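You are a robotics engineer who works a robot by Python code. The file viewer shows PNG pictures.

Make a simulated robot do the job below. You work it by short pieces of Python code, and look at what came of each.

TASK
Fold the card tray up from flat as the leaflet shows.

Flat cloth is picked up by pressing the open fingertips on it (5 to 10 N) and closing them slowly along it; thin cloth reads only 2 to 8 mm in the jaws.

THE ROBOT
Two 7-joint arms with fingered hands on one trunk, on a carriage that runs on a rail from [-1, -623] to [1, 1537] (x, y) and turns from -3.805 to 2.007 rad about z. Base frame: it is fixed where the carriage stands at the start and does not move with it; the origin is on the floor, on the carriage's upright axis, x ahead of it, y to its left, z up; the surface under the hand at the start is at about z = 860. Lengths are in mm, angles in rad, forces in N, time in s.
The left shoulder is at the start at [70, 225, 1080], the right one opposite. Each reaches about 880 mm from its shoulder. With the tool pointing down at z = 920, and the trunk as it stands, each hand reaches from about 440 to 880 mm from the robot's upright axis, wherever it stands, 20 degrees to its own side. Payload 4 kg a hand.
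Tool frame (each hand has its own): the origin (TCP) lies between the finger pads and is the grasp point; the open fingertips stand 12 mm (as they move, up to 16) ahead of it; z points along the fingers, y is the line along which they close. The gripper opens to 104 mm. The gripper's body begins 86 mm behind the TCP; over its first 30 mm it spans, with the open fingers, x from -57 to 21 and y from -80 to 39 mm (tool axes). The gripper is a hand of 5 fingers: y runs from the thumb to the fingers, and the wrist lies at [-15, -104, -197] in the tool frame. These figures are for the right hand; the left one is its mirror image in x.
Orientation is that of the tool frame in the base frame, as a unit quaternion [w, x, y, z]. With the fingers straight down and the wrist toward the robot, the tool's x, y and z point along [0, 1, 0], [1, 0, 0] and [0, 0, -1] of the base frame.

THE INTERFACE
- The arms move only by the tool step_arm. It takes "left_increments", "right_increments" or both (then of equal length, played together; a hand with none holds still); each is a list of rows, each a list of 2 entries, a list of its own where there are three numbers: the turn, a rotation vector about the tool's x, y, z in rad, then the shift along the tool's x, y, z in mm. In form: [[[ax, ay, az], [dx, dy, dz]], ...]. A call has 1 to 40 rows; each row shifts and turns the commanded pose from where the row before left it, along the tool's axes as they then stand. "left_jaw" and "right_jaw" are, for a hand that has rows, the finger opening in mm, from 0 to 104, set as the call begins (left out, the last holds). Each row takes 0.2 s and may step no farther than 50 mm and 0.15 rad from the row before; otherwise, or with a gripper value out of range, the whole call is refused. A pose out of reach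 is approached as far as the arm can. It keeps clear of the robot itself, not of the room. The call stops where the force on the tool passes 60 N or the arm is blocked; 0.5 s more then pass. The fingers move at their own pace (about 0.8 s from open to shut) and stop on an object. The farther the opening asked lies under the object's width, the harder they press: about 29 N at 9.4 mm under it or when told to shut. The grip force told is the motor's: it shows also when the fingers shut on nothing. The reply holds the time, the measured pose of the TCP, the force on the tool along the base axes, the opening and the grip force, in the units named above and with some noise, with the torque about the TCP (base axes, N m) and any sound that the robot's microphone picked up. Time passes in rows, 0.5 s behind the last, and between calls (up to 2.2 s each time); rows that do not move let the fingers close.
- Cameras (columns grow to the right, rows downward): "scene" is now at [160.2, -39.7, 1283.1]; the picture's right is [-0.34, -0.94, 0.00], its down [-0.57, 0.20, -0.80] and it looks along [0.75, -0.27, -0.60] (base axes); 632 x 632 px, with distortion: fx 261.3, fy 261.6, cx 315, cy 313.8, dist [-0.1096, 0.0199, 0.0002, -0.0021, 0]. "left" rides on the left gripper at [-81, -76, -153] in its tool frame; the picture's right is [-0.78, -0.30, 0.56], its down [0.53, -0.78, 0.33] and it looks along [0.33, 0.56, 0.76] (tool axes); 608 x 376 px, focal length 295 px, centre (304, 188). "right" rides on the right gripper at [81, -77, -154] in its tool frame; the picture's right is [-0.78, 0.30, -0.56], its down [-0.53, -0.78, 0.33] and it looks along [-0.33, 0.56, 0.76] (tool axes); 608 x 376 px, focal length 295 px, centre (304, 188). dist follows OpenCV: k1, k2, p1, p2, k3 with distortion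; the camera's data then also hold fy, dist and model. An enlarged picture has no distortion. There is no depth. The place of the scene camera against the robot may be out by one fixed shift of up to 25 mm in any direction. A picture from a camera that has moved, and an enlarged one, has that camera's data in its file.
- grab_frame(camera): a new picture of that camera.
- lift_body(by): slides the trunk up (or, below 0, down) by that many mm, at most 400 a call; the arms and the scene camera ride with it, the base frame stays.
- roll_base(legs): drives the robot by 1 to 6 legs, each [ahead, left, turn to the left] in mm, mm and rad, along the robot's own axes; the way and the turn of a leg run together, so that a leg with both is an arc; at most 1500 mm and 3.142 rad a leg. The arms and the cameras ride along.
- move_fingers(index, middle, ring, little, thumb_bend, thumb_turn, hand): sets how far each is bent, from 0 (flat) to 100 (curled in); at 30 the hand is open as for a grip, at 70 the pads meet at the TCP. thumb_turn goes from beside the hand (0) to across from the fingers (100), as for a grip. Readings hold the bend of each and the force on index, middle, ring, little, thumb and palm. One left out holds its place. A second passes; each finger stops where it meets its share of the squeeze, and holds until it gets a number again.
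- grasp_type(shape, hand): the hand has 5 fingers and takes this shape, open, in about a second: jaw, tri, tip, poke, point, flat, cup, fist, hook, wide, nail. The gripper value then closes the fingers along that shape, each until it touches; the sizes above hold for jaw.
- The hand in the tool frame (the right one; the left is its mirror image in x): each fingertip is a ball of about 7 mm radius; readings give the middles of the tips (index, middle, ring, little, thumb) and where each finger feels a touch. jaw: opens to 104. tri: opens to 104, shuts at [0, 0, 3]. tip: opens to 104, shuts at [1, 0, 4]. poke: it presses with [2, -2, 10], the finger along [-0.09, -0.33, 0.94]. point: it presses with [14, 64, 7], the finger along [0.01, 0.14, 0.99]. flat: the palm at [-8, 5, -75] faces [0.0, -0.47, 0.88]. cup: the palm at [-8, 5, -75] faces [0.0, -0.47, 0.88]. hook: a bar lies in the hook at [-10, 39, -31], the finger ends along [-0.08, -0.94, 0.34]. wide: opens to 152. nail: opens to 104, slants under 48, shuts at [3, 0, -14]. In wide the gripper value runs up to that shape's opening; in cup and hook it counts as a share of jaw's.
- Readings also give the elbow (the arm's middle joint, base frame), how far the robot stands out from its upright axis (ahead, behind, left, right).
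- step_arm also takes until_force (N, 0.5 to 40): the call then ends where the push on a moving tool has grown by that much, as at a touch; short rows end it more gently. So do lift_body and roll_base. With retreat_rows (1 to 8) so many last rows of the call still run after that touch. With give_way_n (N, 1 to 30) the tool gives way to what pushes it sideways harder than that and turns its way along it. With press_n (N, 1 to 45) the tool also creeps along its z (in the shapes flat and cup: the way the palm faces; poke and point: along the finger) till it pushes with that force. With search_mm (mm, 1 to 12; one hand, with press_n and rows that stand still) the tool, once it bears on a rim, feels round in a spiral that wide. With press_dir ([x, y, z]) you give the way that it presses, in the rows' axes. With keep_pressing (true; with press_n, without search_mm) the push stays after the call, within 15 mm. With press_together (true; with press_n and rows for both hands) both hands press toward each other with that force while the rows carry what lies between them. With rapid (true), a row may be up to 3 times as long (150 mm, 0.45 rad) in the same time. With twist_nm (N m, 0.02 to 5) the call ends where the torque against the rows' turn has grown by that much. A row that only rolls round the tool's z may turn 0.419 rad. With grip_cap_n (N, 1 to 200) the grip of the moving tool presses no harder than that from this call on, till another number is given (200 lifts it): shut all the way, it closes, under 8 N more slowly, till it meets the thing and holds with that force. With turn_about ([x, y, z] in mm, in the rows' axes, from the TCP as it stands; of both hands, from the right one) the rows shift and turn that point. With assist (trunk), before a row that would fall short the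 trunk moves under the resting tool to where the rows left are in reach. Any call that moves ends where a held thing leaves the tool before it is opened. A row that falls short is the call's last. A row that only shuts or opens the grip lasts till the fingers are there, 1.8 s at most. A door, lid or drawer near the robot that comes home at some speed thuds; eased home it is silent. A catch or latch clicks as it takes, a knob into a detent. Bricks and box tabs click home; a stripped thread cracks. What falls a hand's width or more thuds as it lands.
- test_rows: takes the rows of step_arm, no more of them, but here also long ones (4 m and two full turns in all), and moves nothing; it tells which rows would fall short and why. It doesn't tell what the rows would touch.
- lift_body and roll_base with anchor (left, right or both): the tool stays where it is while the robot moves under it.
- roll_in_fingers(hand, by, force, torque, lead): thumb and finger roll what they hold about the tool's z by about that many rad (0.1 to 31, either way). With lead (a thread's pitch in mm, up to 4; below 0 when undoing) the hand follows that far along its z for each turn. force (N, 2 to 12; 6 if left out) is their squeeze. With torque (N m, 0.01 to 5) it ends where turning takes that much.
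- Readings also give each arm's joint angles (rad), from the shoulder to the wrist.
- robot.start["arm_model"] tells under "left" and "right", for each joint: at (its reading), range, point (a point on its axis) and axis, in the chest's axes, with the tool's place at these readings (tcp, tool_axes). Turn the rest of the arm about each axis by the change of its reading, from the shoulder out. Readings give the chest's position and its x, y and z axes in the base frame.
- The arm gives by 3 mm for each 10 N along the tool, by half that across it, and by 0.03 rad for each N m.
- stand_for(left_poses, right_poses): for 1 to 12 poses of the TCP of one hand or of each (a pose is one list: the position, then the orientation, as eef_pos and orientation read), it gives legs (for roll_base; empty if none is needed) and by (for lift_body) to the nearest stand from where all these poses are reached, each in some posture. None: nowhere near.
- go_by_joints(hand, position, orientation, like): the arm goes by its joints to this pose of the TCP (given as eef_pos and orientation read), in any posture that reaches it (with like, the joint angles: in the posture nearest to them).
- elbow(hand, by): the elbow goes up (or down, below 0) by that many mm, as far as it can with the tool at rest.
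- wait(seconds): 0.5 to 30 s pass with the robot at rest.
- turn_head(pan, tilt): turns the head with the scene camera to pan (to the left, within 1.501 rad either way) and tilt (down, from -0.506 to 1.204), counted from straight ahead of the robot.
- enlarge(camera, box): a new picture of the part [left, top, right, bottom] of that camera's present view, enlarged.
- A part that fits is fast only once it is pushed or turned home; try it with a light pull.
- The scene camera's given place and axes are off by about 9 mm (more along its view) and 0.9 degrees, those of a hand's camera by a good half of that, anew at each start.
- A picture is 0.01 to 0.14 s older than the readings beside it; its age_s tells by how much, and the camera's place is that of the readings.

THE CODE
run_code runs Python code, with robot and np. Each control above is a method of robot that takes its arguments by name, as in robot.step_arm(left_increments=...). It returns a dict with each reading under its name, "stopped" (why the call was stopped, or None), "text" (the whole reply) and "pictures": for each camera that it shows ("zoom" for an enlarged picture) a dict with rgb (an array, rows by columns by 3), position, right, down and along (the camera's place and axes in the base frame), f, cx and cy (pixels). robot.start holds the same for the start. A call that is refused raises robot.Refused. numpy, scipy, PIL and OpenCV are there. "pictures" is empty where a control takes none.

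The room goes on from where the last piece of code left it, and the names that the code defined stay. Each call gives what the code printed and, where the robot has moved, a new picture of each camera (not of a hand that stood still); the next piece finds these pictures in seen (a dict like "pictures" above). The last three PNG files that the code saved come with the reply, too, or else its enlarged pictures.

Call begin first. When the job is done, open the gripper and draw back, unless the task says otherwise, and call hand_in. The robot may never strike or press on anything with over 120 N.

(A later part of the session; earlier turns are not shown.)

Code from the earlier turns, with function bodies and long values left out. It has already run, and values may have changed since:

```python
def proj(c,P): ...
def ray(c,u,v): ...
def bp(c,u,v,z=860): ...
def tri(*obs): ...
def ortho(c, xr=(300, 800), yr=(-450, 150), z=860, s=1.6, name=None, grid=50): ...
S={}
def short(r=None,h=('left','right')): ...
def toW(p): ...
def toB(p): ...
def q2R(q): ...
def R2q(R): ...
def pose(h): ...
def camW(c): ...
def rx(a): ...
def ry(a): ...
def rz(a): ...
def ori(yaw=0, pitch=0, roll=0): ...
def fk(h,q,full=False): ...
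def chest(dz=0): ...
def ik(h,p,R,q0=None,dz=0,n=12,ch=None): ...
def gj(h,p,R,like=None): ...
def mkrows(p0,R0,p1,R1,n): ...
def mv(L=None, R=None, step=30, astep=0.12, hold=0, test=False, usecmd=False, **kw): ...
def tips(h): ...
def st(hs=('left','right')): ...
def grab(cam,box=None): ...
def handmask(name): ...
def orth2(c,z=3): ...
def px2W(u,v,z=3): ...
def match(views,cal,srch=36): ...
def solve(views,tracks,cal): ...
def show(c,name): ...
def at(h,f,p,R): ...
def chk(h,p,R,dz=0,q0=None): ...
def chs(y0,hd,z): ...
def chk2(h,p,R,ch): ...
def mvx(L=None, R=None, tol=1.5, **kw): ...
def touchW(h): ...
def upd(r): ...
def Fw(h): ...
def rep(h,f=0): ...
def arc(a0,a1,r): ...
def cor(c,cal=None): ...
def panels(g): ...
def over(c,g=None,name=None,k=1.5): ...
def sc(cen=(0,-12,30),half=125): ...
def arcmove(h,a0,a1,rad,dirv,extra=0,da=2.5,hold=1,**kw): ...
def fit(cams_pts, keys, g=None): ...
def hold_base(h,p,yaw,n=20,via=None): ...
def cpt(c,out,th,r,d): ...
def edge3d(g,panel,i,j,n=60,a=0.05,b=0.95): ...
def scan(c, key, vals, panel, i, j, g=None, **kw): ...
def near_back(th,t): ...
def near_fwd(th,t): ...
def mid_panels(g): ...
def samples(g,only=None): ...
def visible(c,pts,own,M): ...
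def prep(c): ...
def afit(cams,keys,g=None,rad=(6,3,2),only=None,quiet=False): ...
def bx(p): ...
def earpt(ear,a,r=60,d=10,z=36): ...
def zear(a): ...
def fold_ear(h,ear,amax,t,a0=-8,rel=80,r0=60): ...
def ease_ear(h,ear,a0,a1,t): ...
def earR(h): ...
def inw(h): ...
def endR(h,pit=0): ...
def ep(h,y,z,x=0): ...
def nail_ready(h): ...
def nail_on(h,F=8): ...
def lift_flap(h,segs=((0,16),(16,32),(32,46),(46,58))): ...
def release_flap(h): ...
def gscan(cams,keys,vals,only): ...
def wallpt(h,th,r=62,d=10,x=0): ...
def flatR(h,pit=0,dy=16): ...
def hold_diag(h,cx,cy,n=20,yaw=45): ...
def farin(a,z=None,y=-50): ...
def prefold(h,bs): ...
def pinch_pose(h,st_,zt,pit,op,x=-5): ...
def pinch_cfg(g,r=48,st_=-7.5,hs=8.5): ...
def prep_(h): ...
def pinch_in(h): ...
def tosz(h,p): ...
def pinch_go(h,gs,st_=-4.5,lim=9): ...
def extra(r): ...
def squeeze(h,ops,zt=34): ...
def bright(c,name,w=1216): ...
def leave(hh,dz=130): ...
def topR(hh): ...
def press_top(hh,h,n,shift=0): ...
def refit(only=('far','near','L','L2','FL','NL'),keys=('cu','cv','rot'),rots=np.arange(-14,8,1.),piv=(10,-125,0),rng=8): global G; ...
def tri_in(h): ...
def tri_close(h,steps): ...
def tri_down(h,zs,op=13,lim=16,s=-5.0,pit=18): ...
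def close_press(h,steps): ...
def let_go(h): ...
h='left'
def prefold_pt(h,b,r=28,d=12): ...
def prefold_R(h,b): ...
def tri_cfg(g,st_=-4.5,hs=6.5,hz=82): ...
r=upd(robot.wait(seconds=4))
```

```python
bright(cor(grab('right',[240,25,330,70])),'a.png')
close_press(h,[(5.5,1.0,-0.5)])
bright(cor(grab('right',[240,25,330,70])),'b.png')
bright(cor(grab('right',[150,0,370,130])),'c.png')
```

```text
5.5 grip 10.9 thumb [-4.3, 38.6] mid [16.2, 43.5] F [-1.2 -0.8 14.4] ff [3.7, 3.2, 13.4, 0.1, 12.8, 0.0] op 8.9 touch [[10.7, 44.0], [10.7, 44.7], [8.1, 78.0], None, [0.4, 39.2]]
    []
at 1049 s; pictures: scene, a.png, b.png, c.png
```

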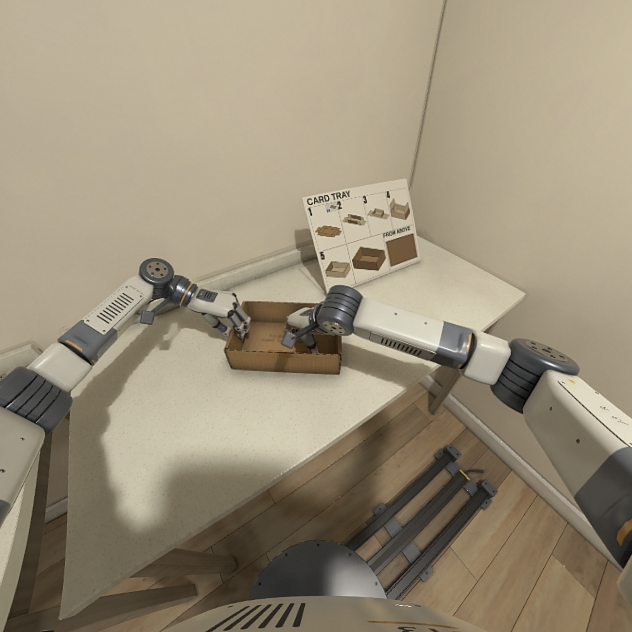

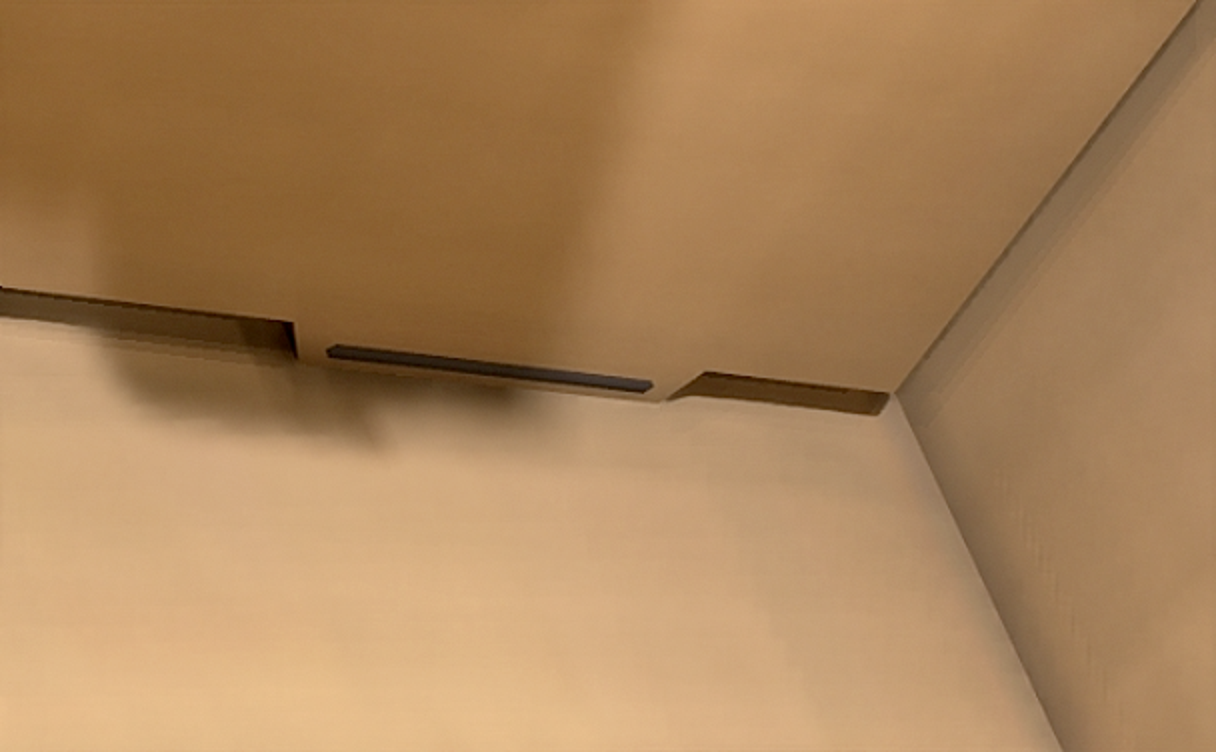

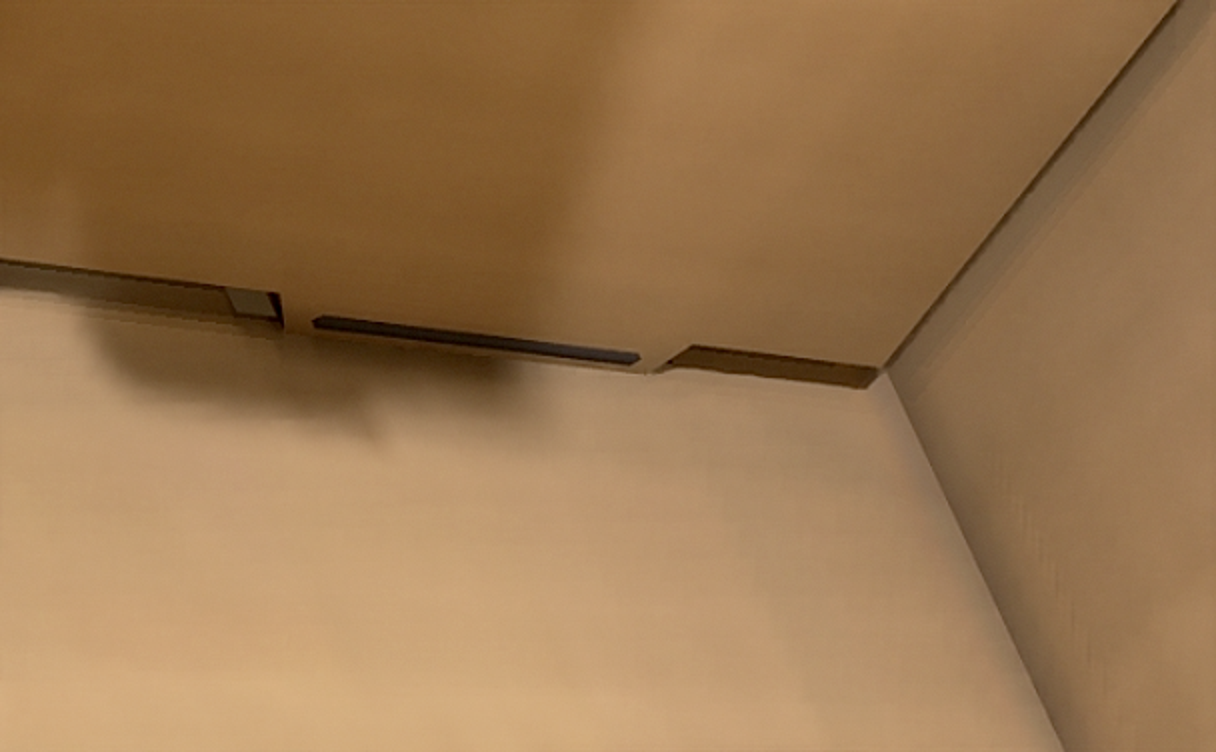

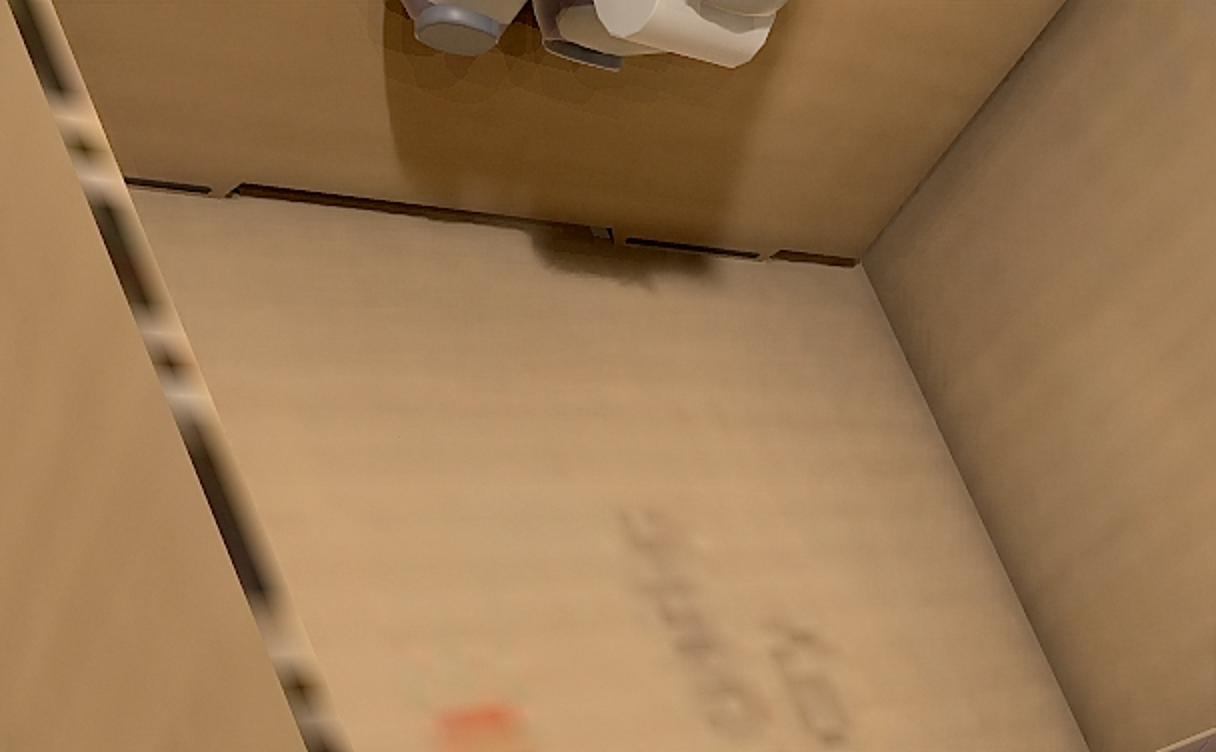

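```python
close_press(h,[(4.0,0.3,-0.5)])
bright(cor(grab('right',[240,25,330,70])),'b.png')
bright(cor(grab('right',[150,0,370,130])),'c.png')
```

```text
4.0 grip 16.3 thumb [-3.8, 39.2] mid [15.2, 45.4] F [-0.4 -1.7 14.7] ff [5.5, 5.2, 16.3, 0.1, 16.7, 0.0] op 9.4 touch [[11.0, 43.2], [11.6, 45.0], [7.7, 78.4], None, [0.1, 38.5]]
    []
at 1051 s; pictures: scene, b.png, c.png
```

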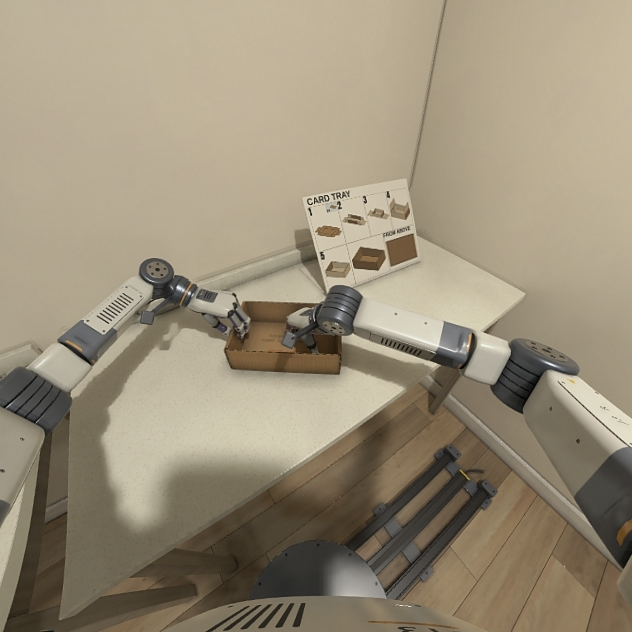

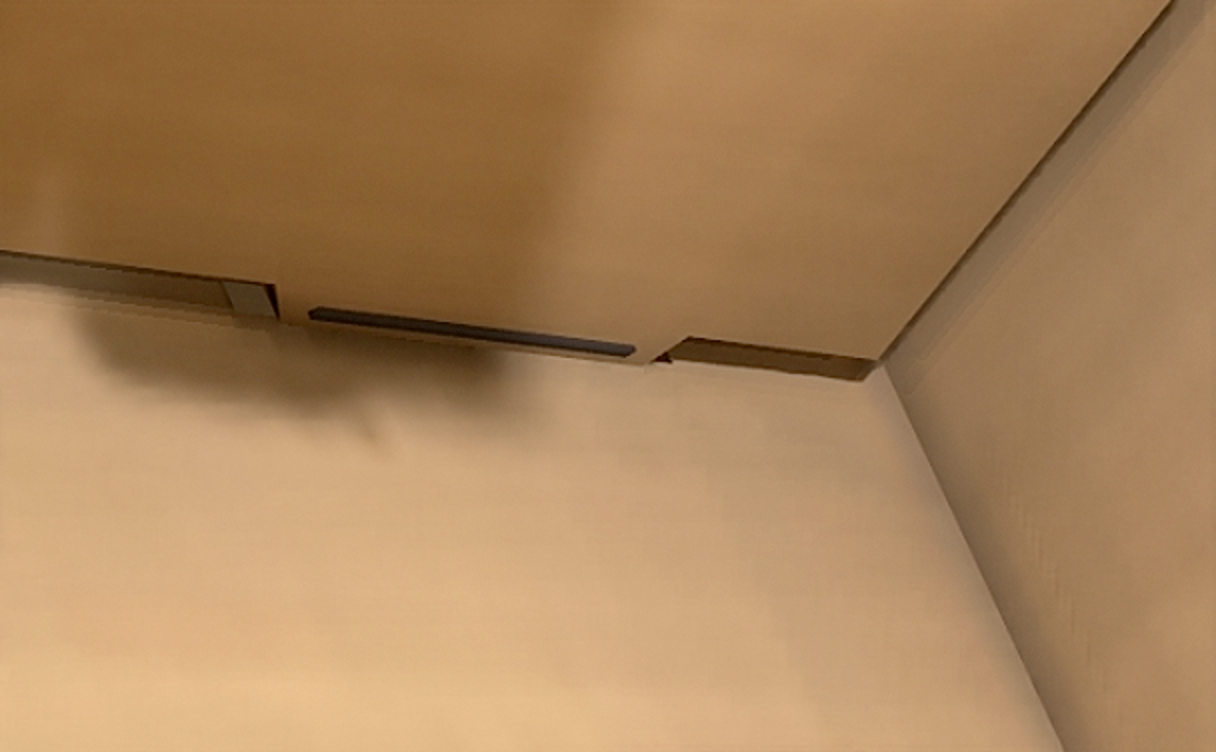

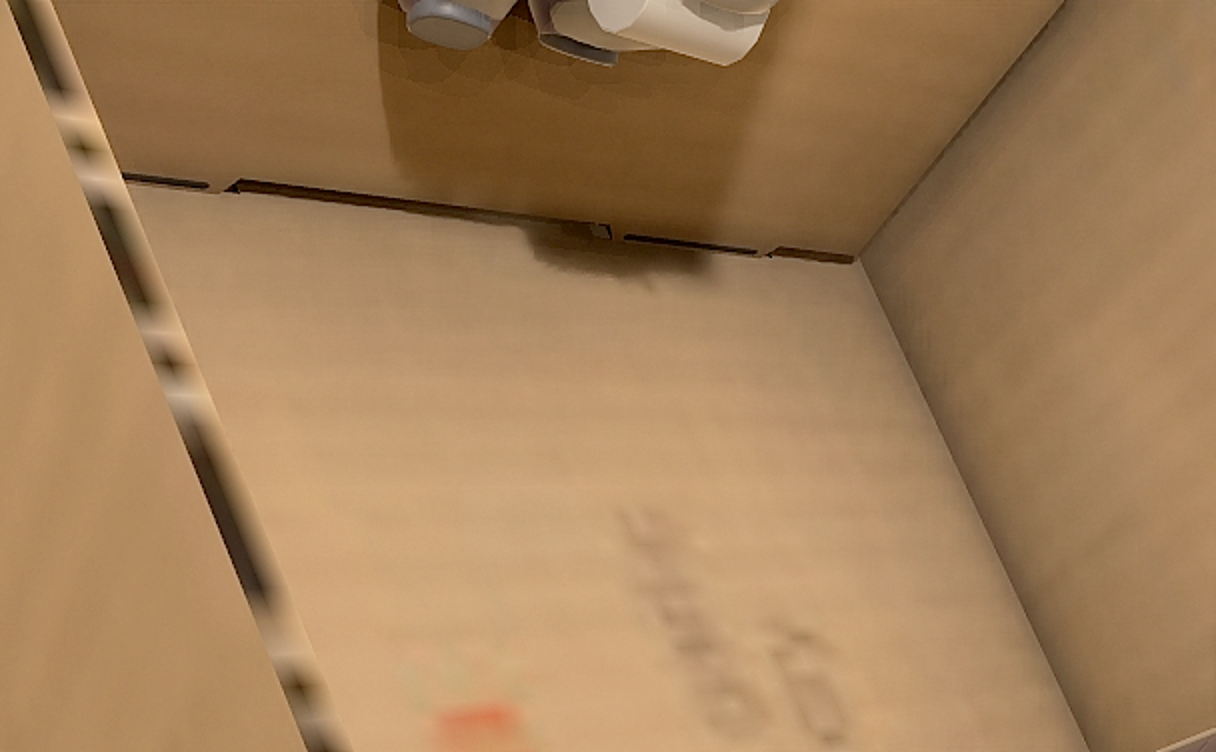

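```python
close_press(h,[(2.0,0.5,0.0)])
bright(cor(grab('right',[240,25,330,70])),'b.png')
bright(cor(grab('right',[150,0,370,130])),'c.png')
```

```text
2.0 grip 28.7 thumb [-4.2, 41.2] mid [14.1, 45.1] F [-1.7  0.3 14.3] ff [12.2, 10.5, 15.3, 0.0, 28.9, 0.0] op 6.7 touch [[9.4, 44.8], [9.6, 45.7], [7.6, 79.1], None, [-0.6, 40.7]]
    []
at 1052 s; pictures: scene, left, b.png, c.png
```

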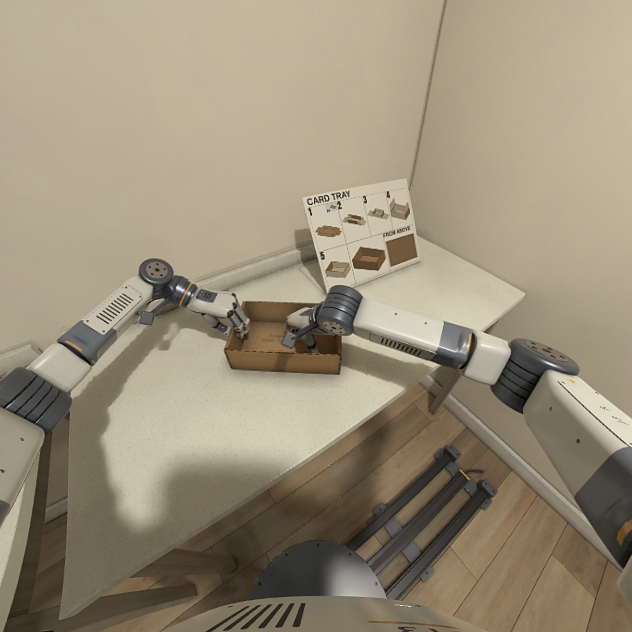

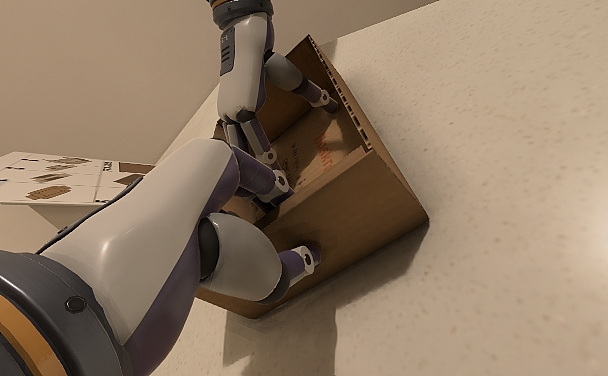

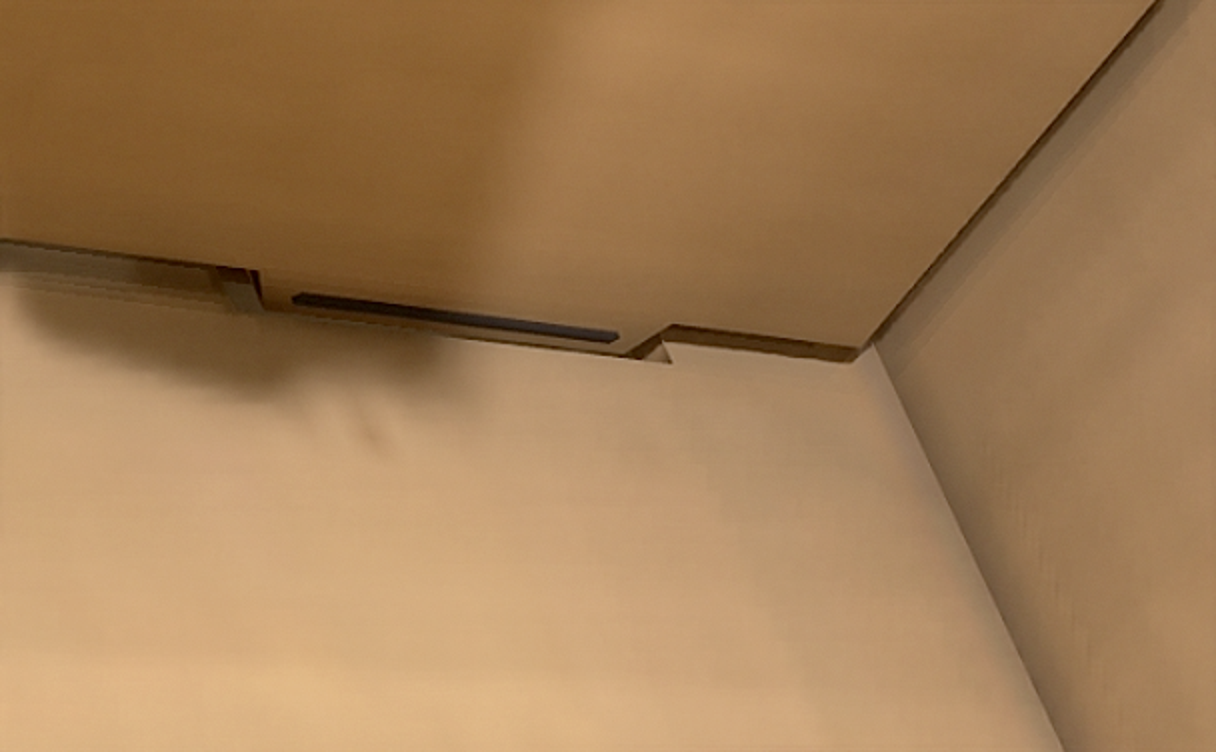

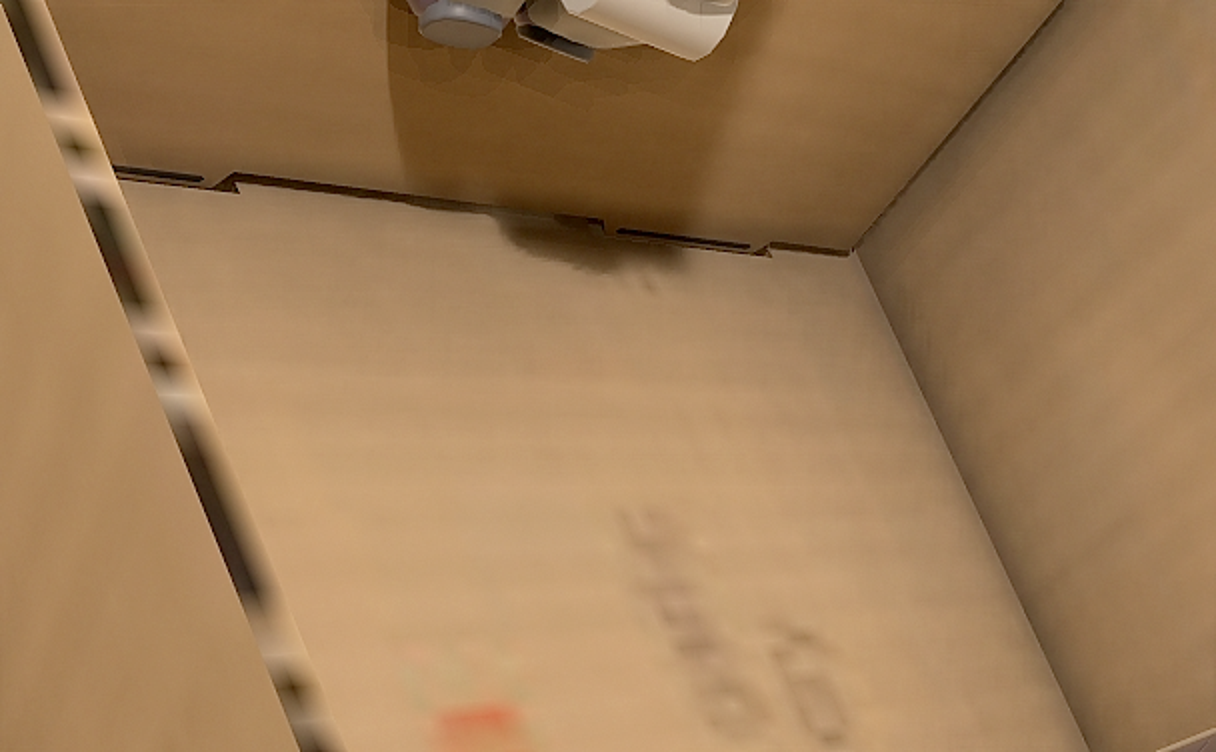

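```python
close_press(h,[(5.0,0,-2.0)])
bright(cor(grab('right',[240,25,330,70])),'a.png')
if not extra(S if 'text' in S else {'text':''}):
    close_press(h,[(8.5,-0.5,-1.5)])
bright(cor(grab('right',[240,25,330,70])),'b.png')
bright(cor(grab('right',[150,0,370,130])),'c.png')
```

```text
5.0 grip 11.8 thumb [-5.1, 40.1] mid [15.5, 44.7] F [-0.8  0.7 18.1] ff [4.3, 4.0, 15.5, 0.0, 14.4, 0.1] op 8.7 touch [[9.7, 44.8], [8.9, 45.9], [7.5, 79.3], None, [-0.8, 39.3]]
    []
8.5 grip 0.0 thumb [-3.9, 37.1] mid [17.1, 43.7] F [-1.4  0.1 18.9] ff [0.7, 0.4, 20.2, 0.0, 3.7, 0.0] op 10.6 touch [[10.5, 42.0], [11.2, 44.3], [8.9, 77.8], None, [0.7, 36.5]]
    ['heard: click, click']
at 1057 s; pictures: scene, left, a.png, b.png, c.png
```

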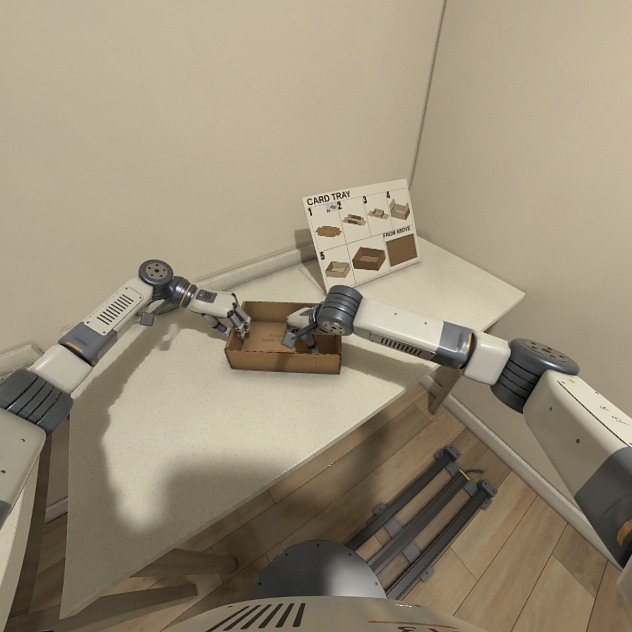

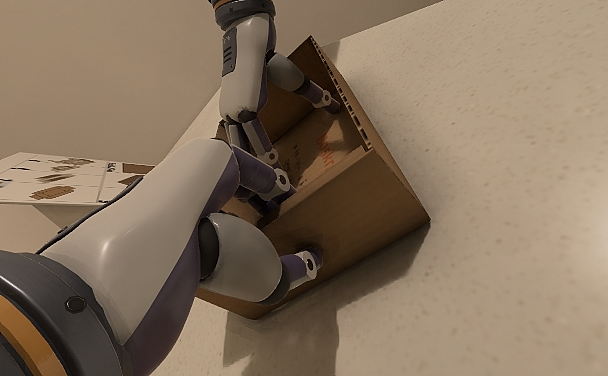

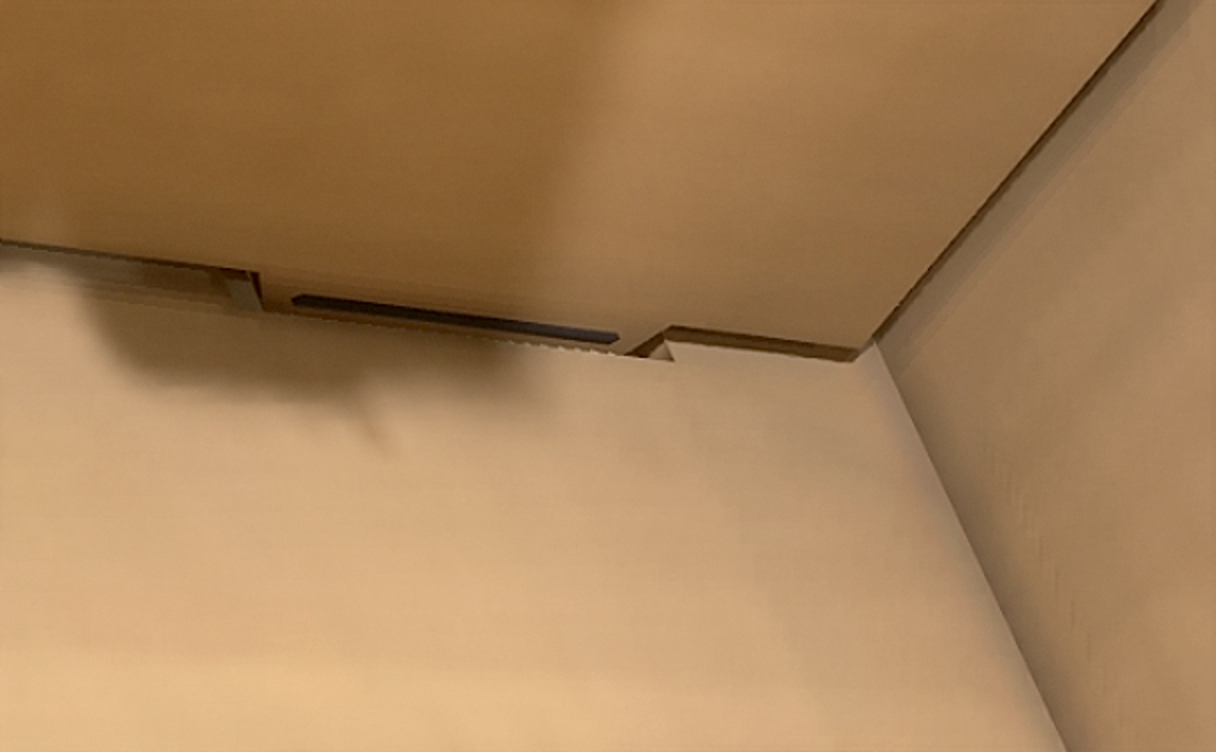

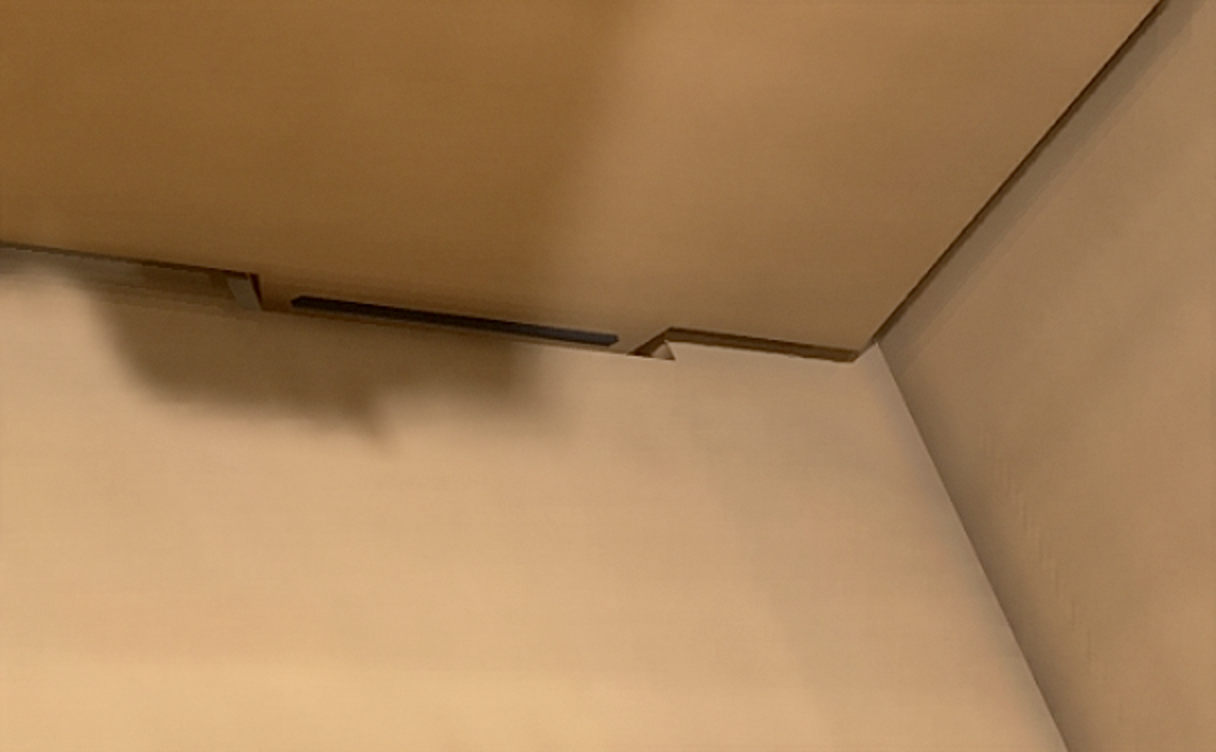

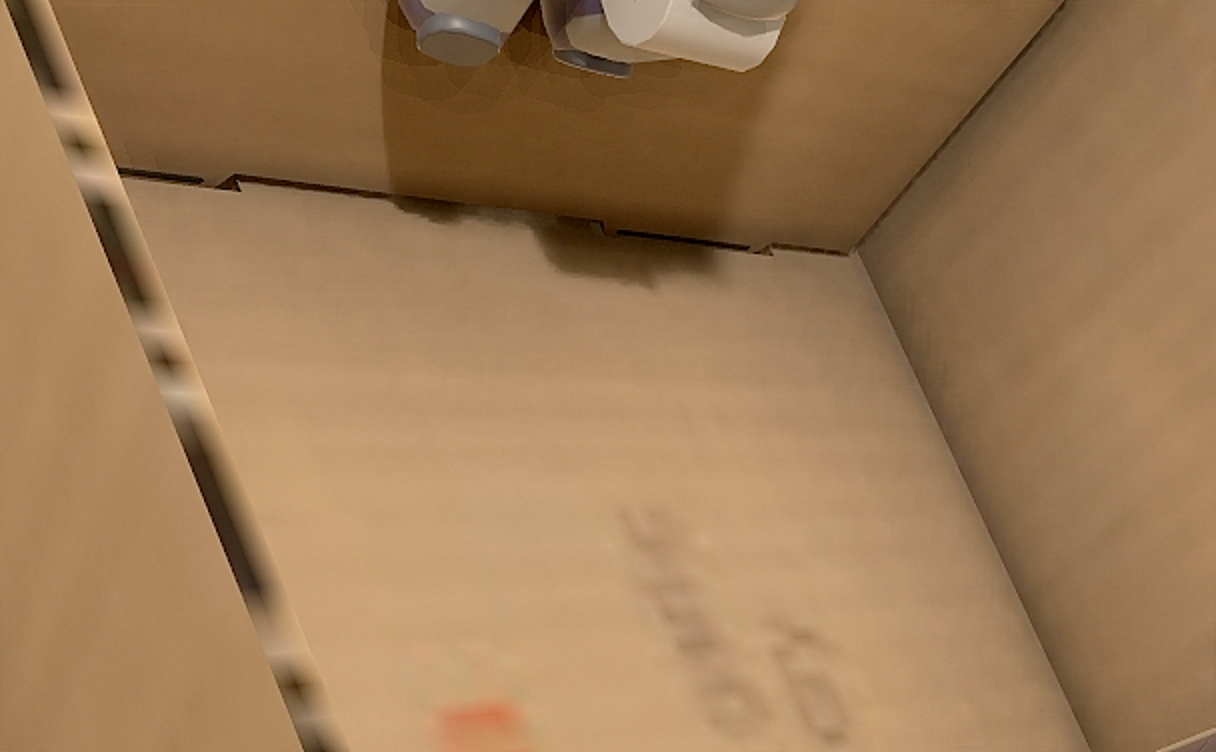

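```python
close_press(h,[(12,-0.5,-1.5)])
bright(cor(grab('right',[240,25,330,70])),'a.png')
r=upd(robot.wait(seconds=10));prep_(h);print(extra(r))
bright(cor(grab('right',[240,25,330,70])),'b.png')
bright(cor(grab('left',[230,100,450,300])),'c.png')
```

```text
12 grip 5.6 thumb [-3.0, 37.0] mid [17.6, 43.6] F [-0.8  4.6 20.5] ff [1.2, 0.7, 20.9, 0.1, 4.0, 0.0] op 13.9 touch [[11.5, 43.3], [12.8, 44.2], [9.3, 76.9], None, [1.8, 36.5]]
    []
thumb [-9.7, 35.3] mid [16.4, 42.8] F [-1.9  7.5 20.3] ff [2.1, 2.3, 21.8, 0.1, 0.0, 0.1] op 12.6 touch [[10.2, 41.5], [10.6, 43.0], [4.1, 76.0], None, None]
[]
at 1069 s; pictures: scene, a.png, b.png, c.png
```

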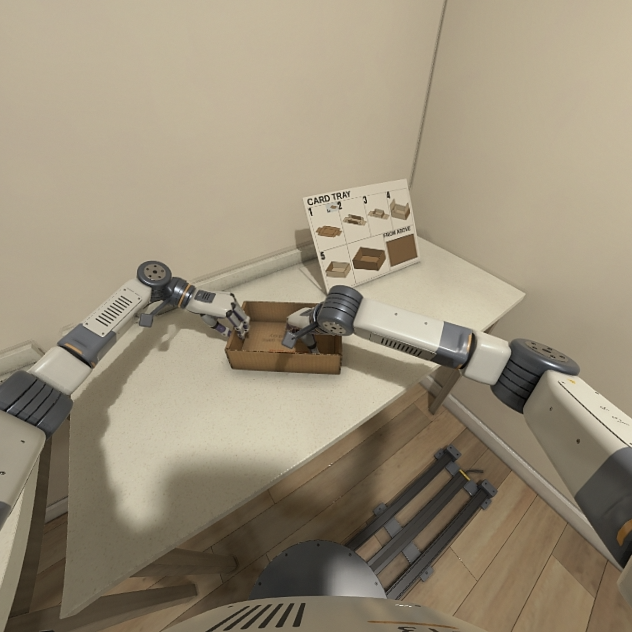

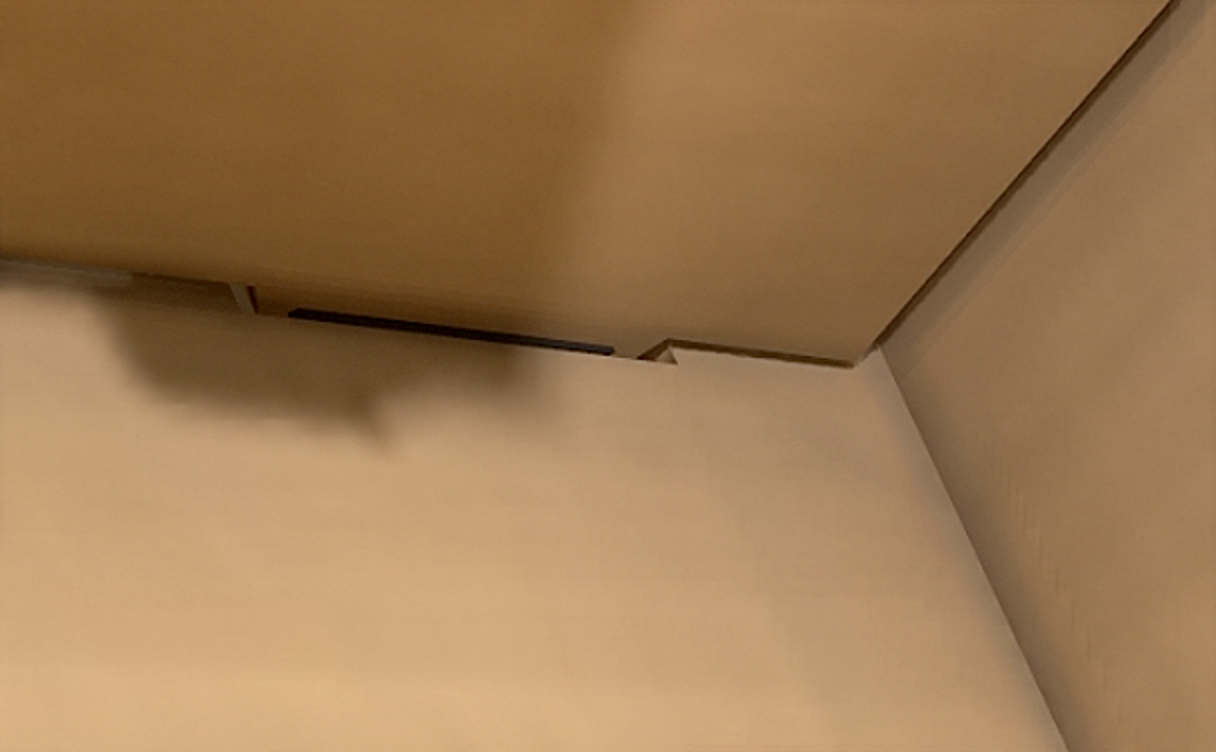

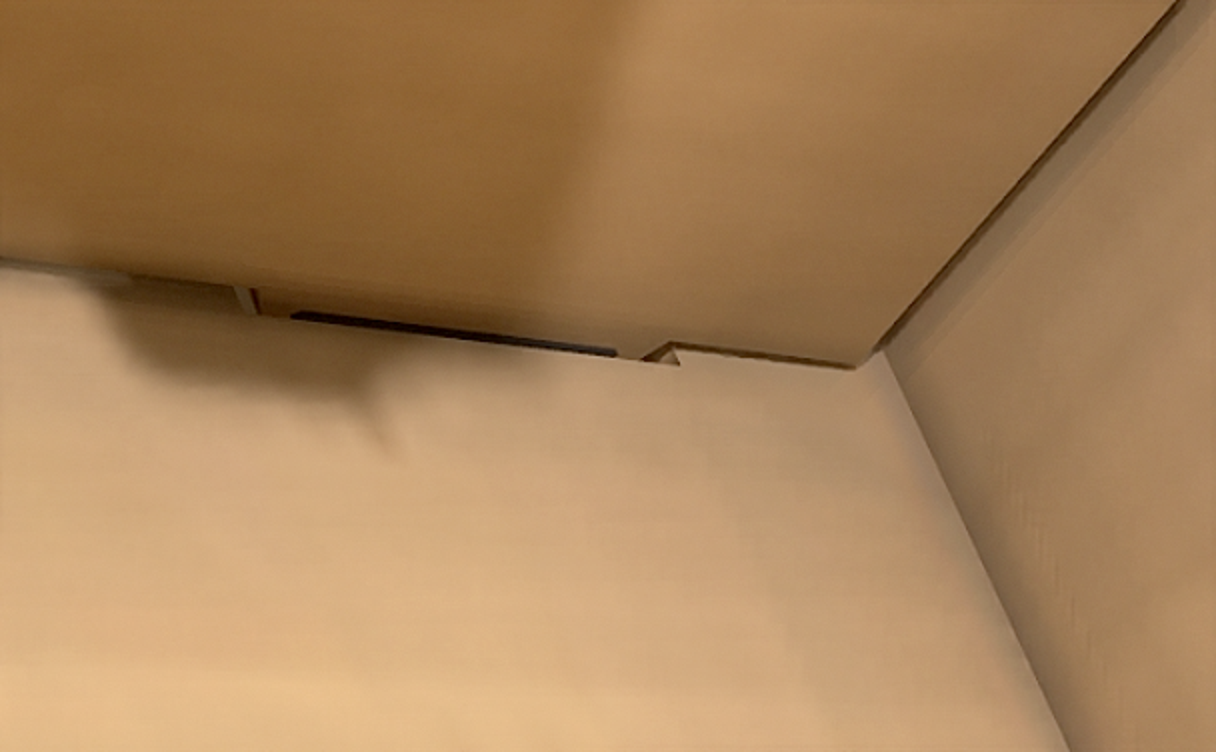

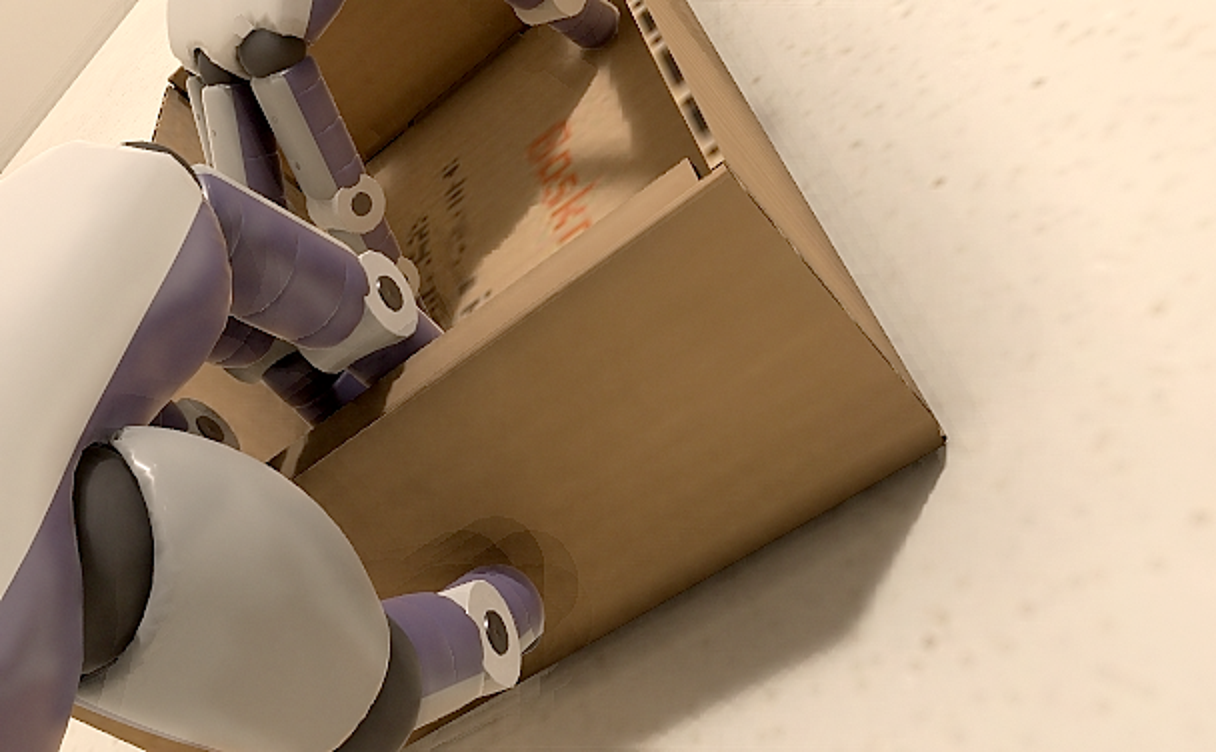

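```python
let_go(h)
r=upd(robot.wait(seconds=5));print(extra(r))
bright(cor(grab('right',[240,25,330,70])),'a.png')
bright(cor(grab('right',[150,0,370,130])),'b.png')
bright(cor(grab('scene',[205,270,365,400])),'c.png')
```

```text
[]
[]
thumb [-14.9, 39.7] mid [28.7, 53.8] F [ 1.2 -0.2 -0.2] ff [0.0, 0.1, 0.1, 0.0, 0.1, 0.0] op 31.4 touch []
[]
[]
at 1081 s; pictures: scene, left, a.png, b.png, c.png
```

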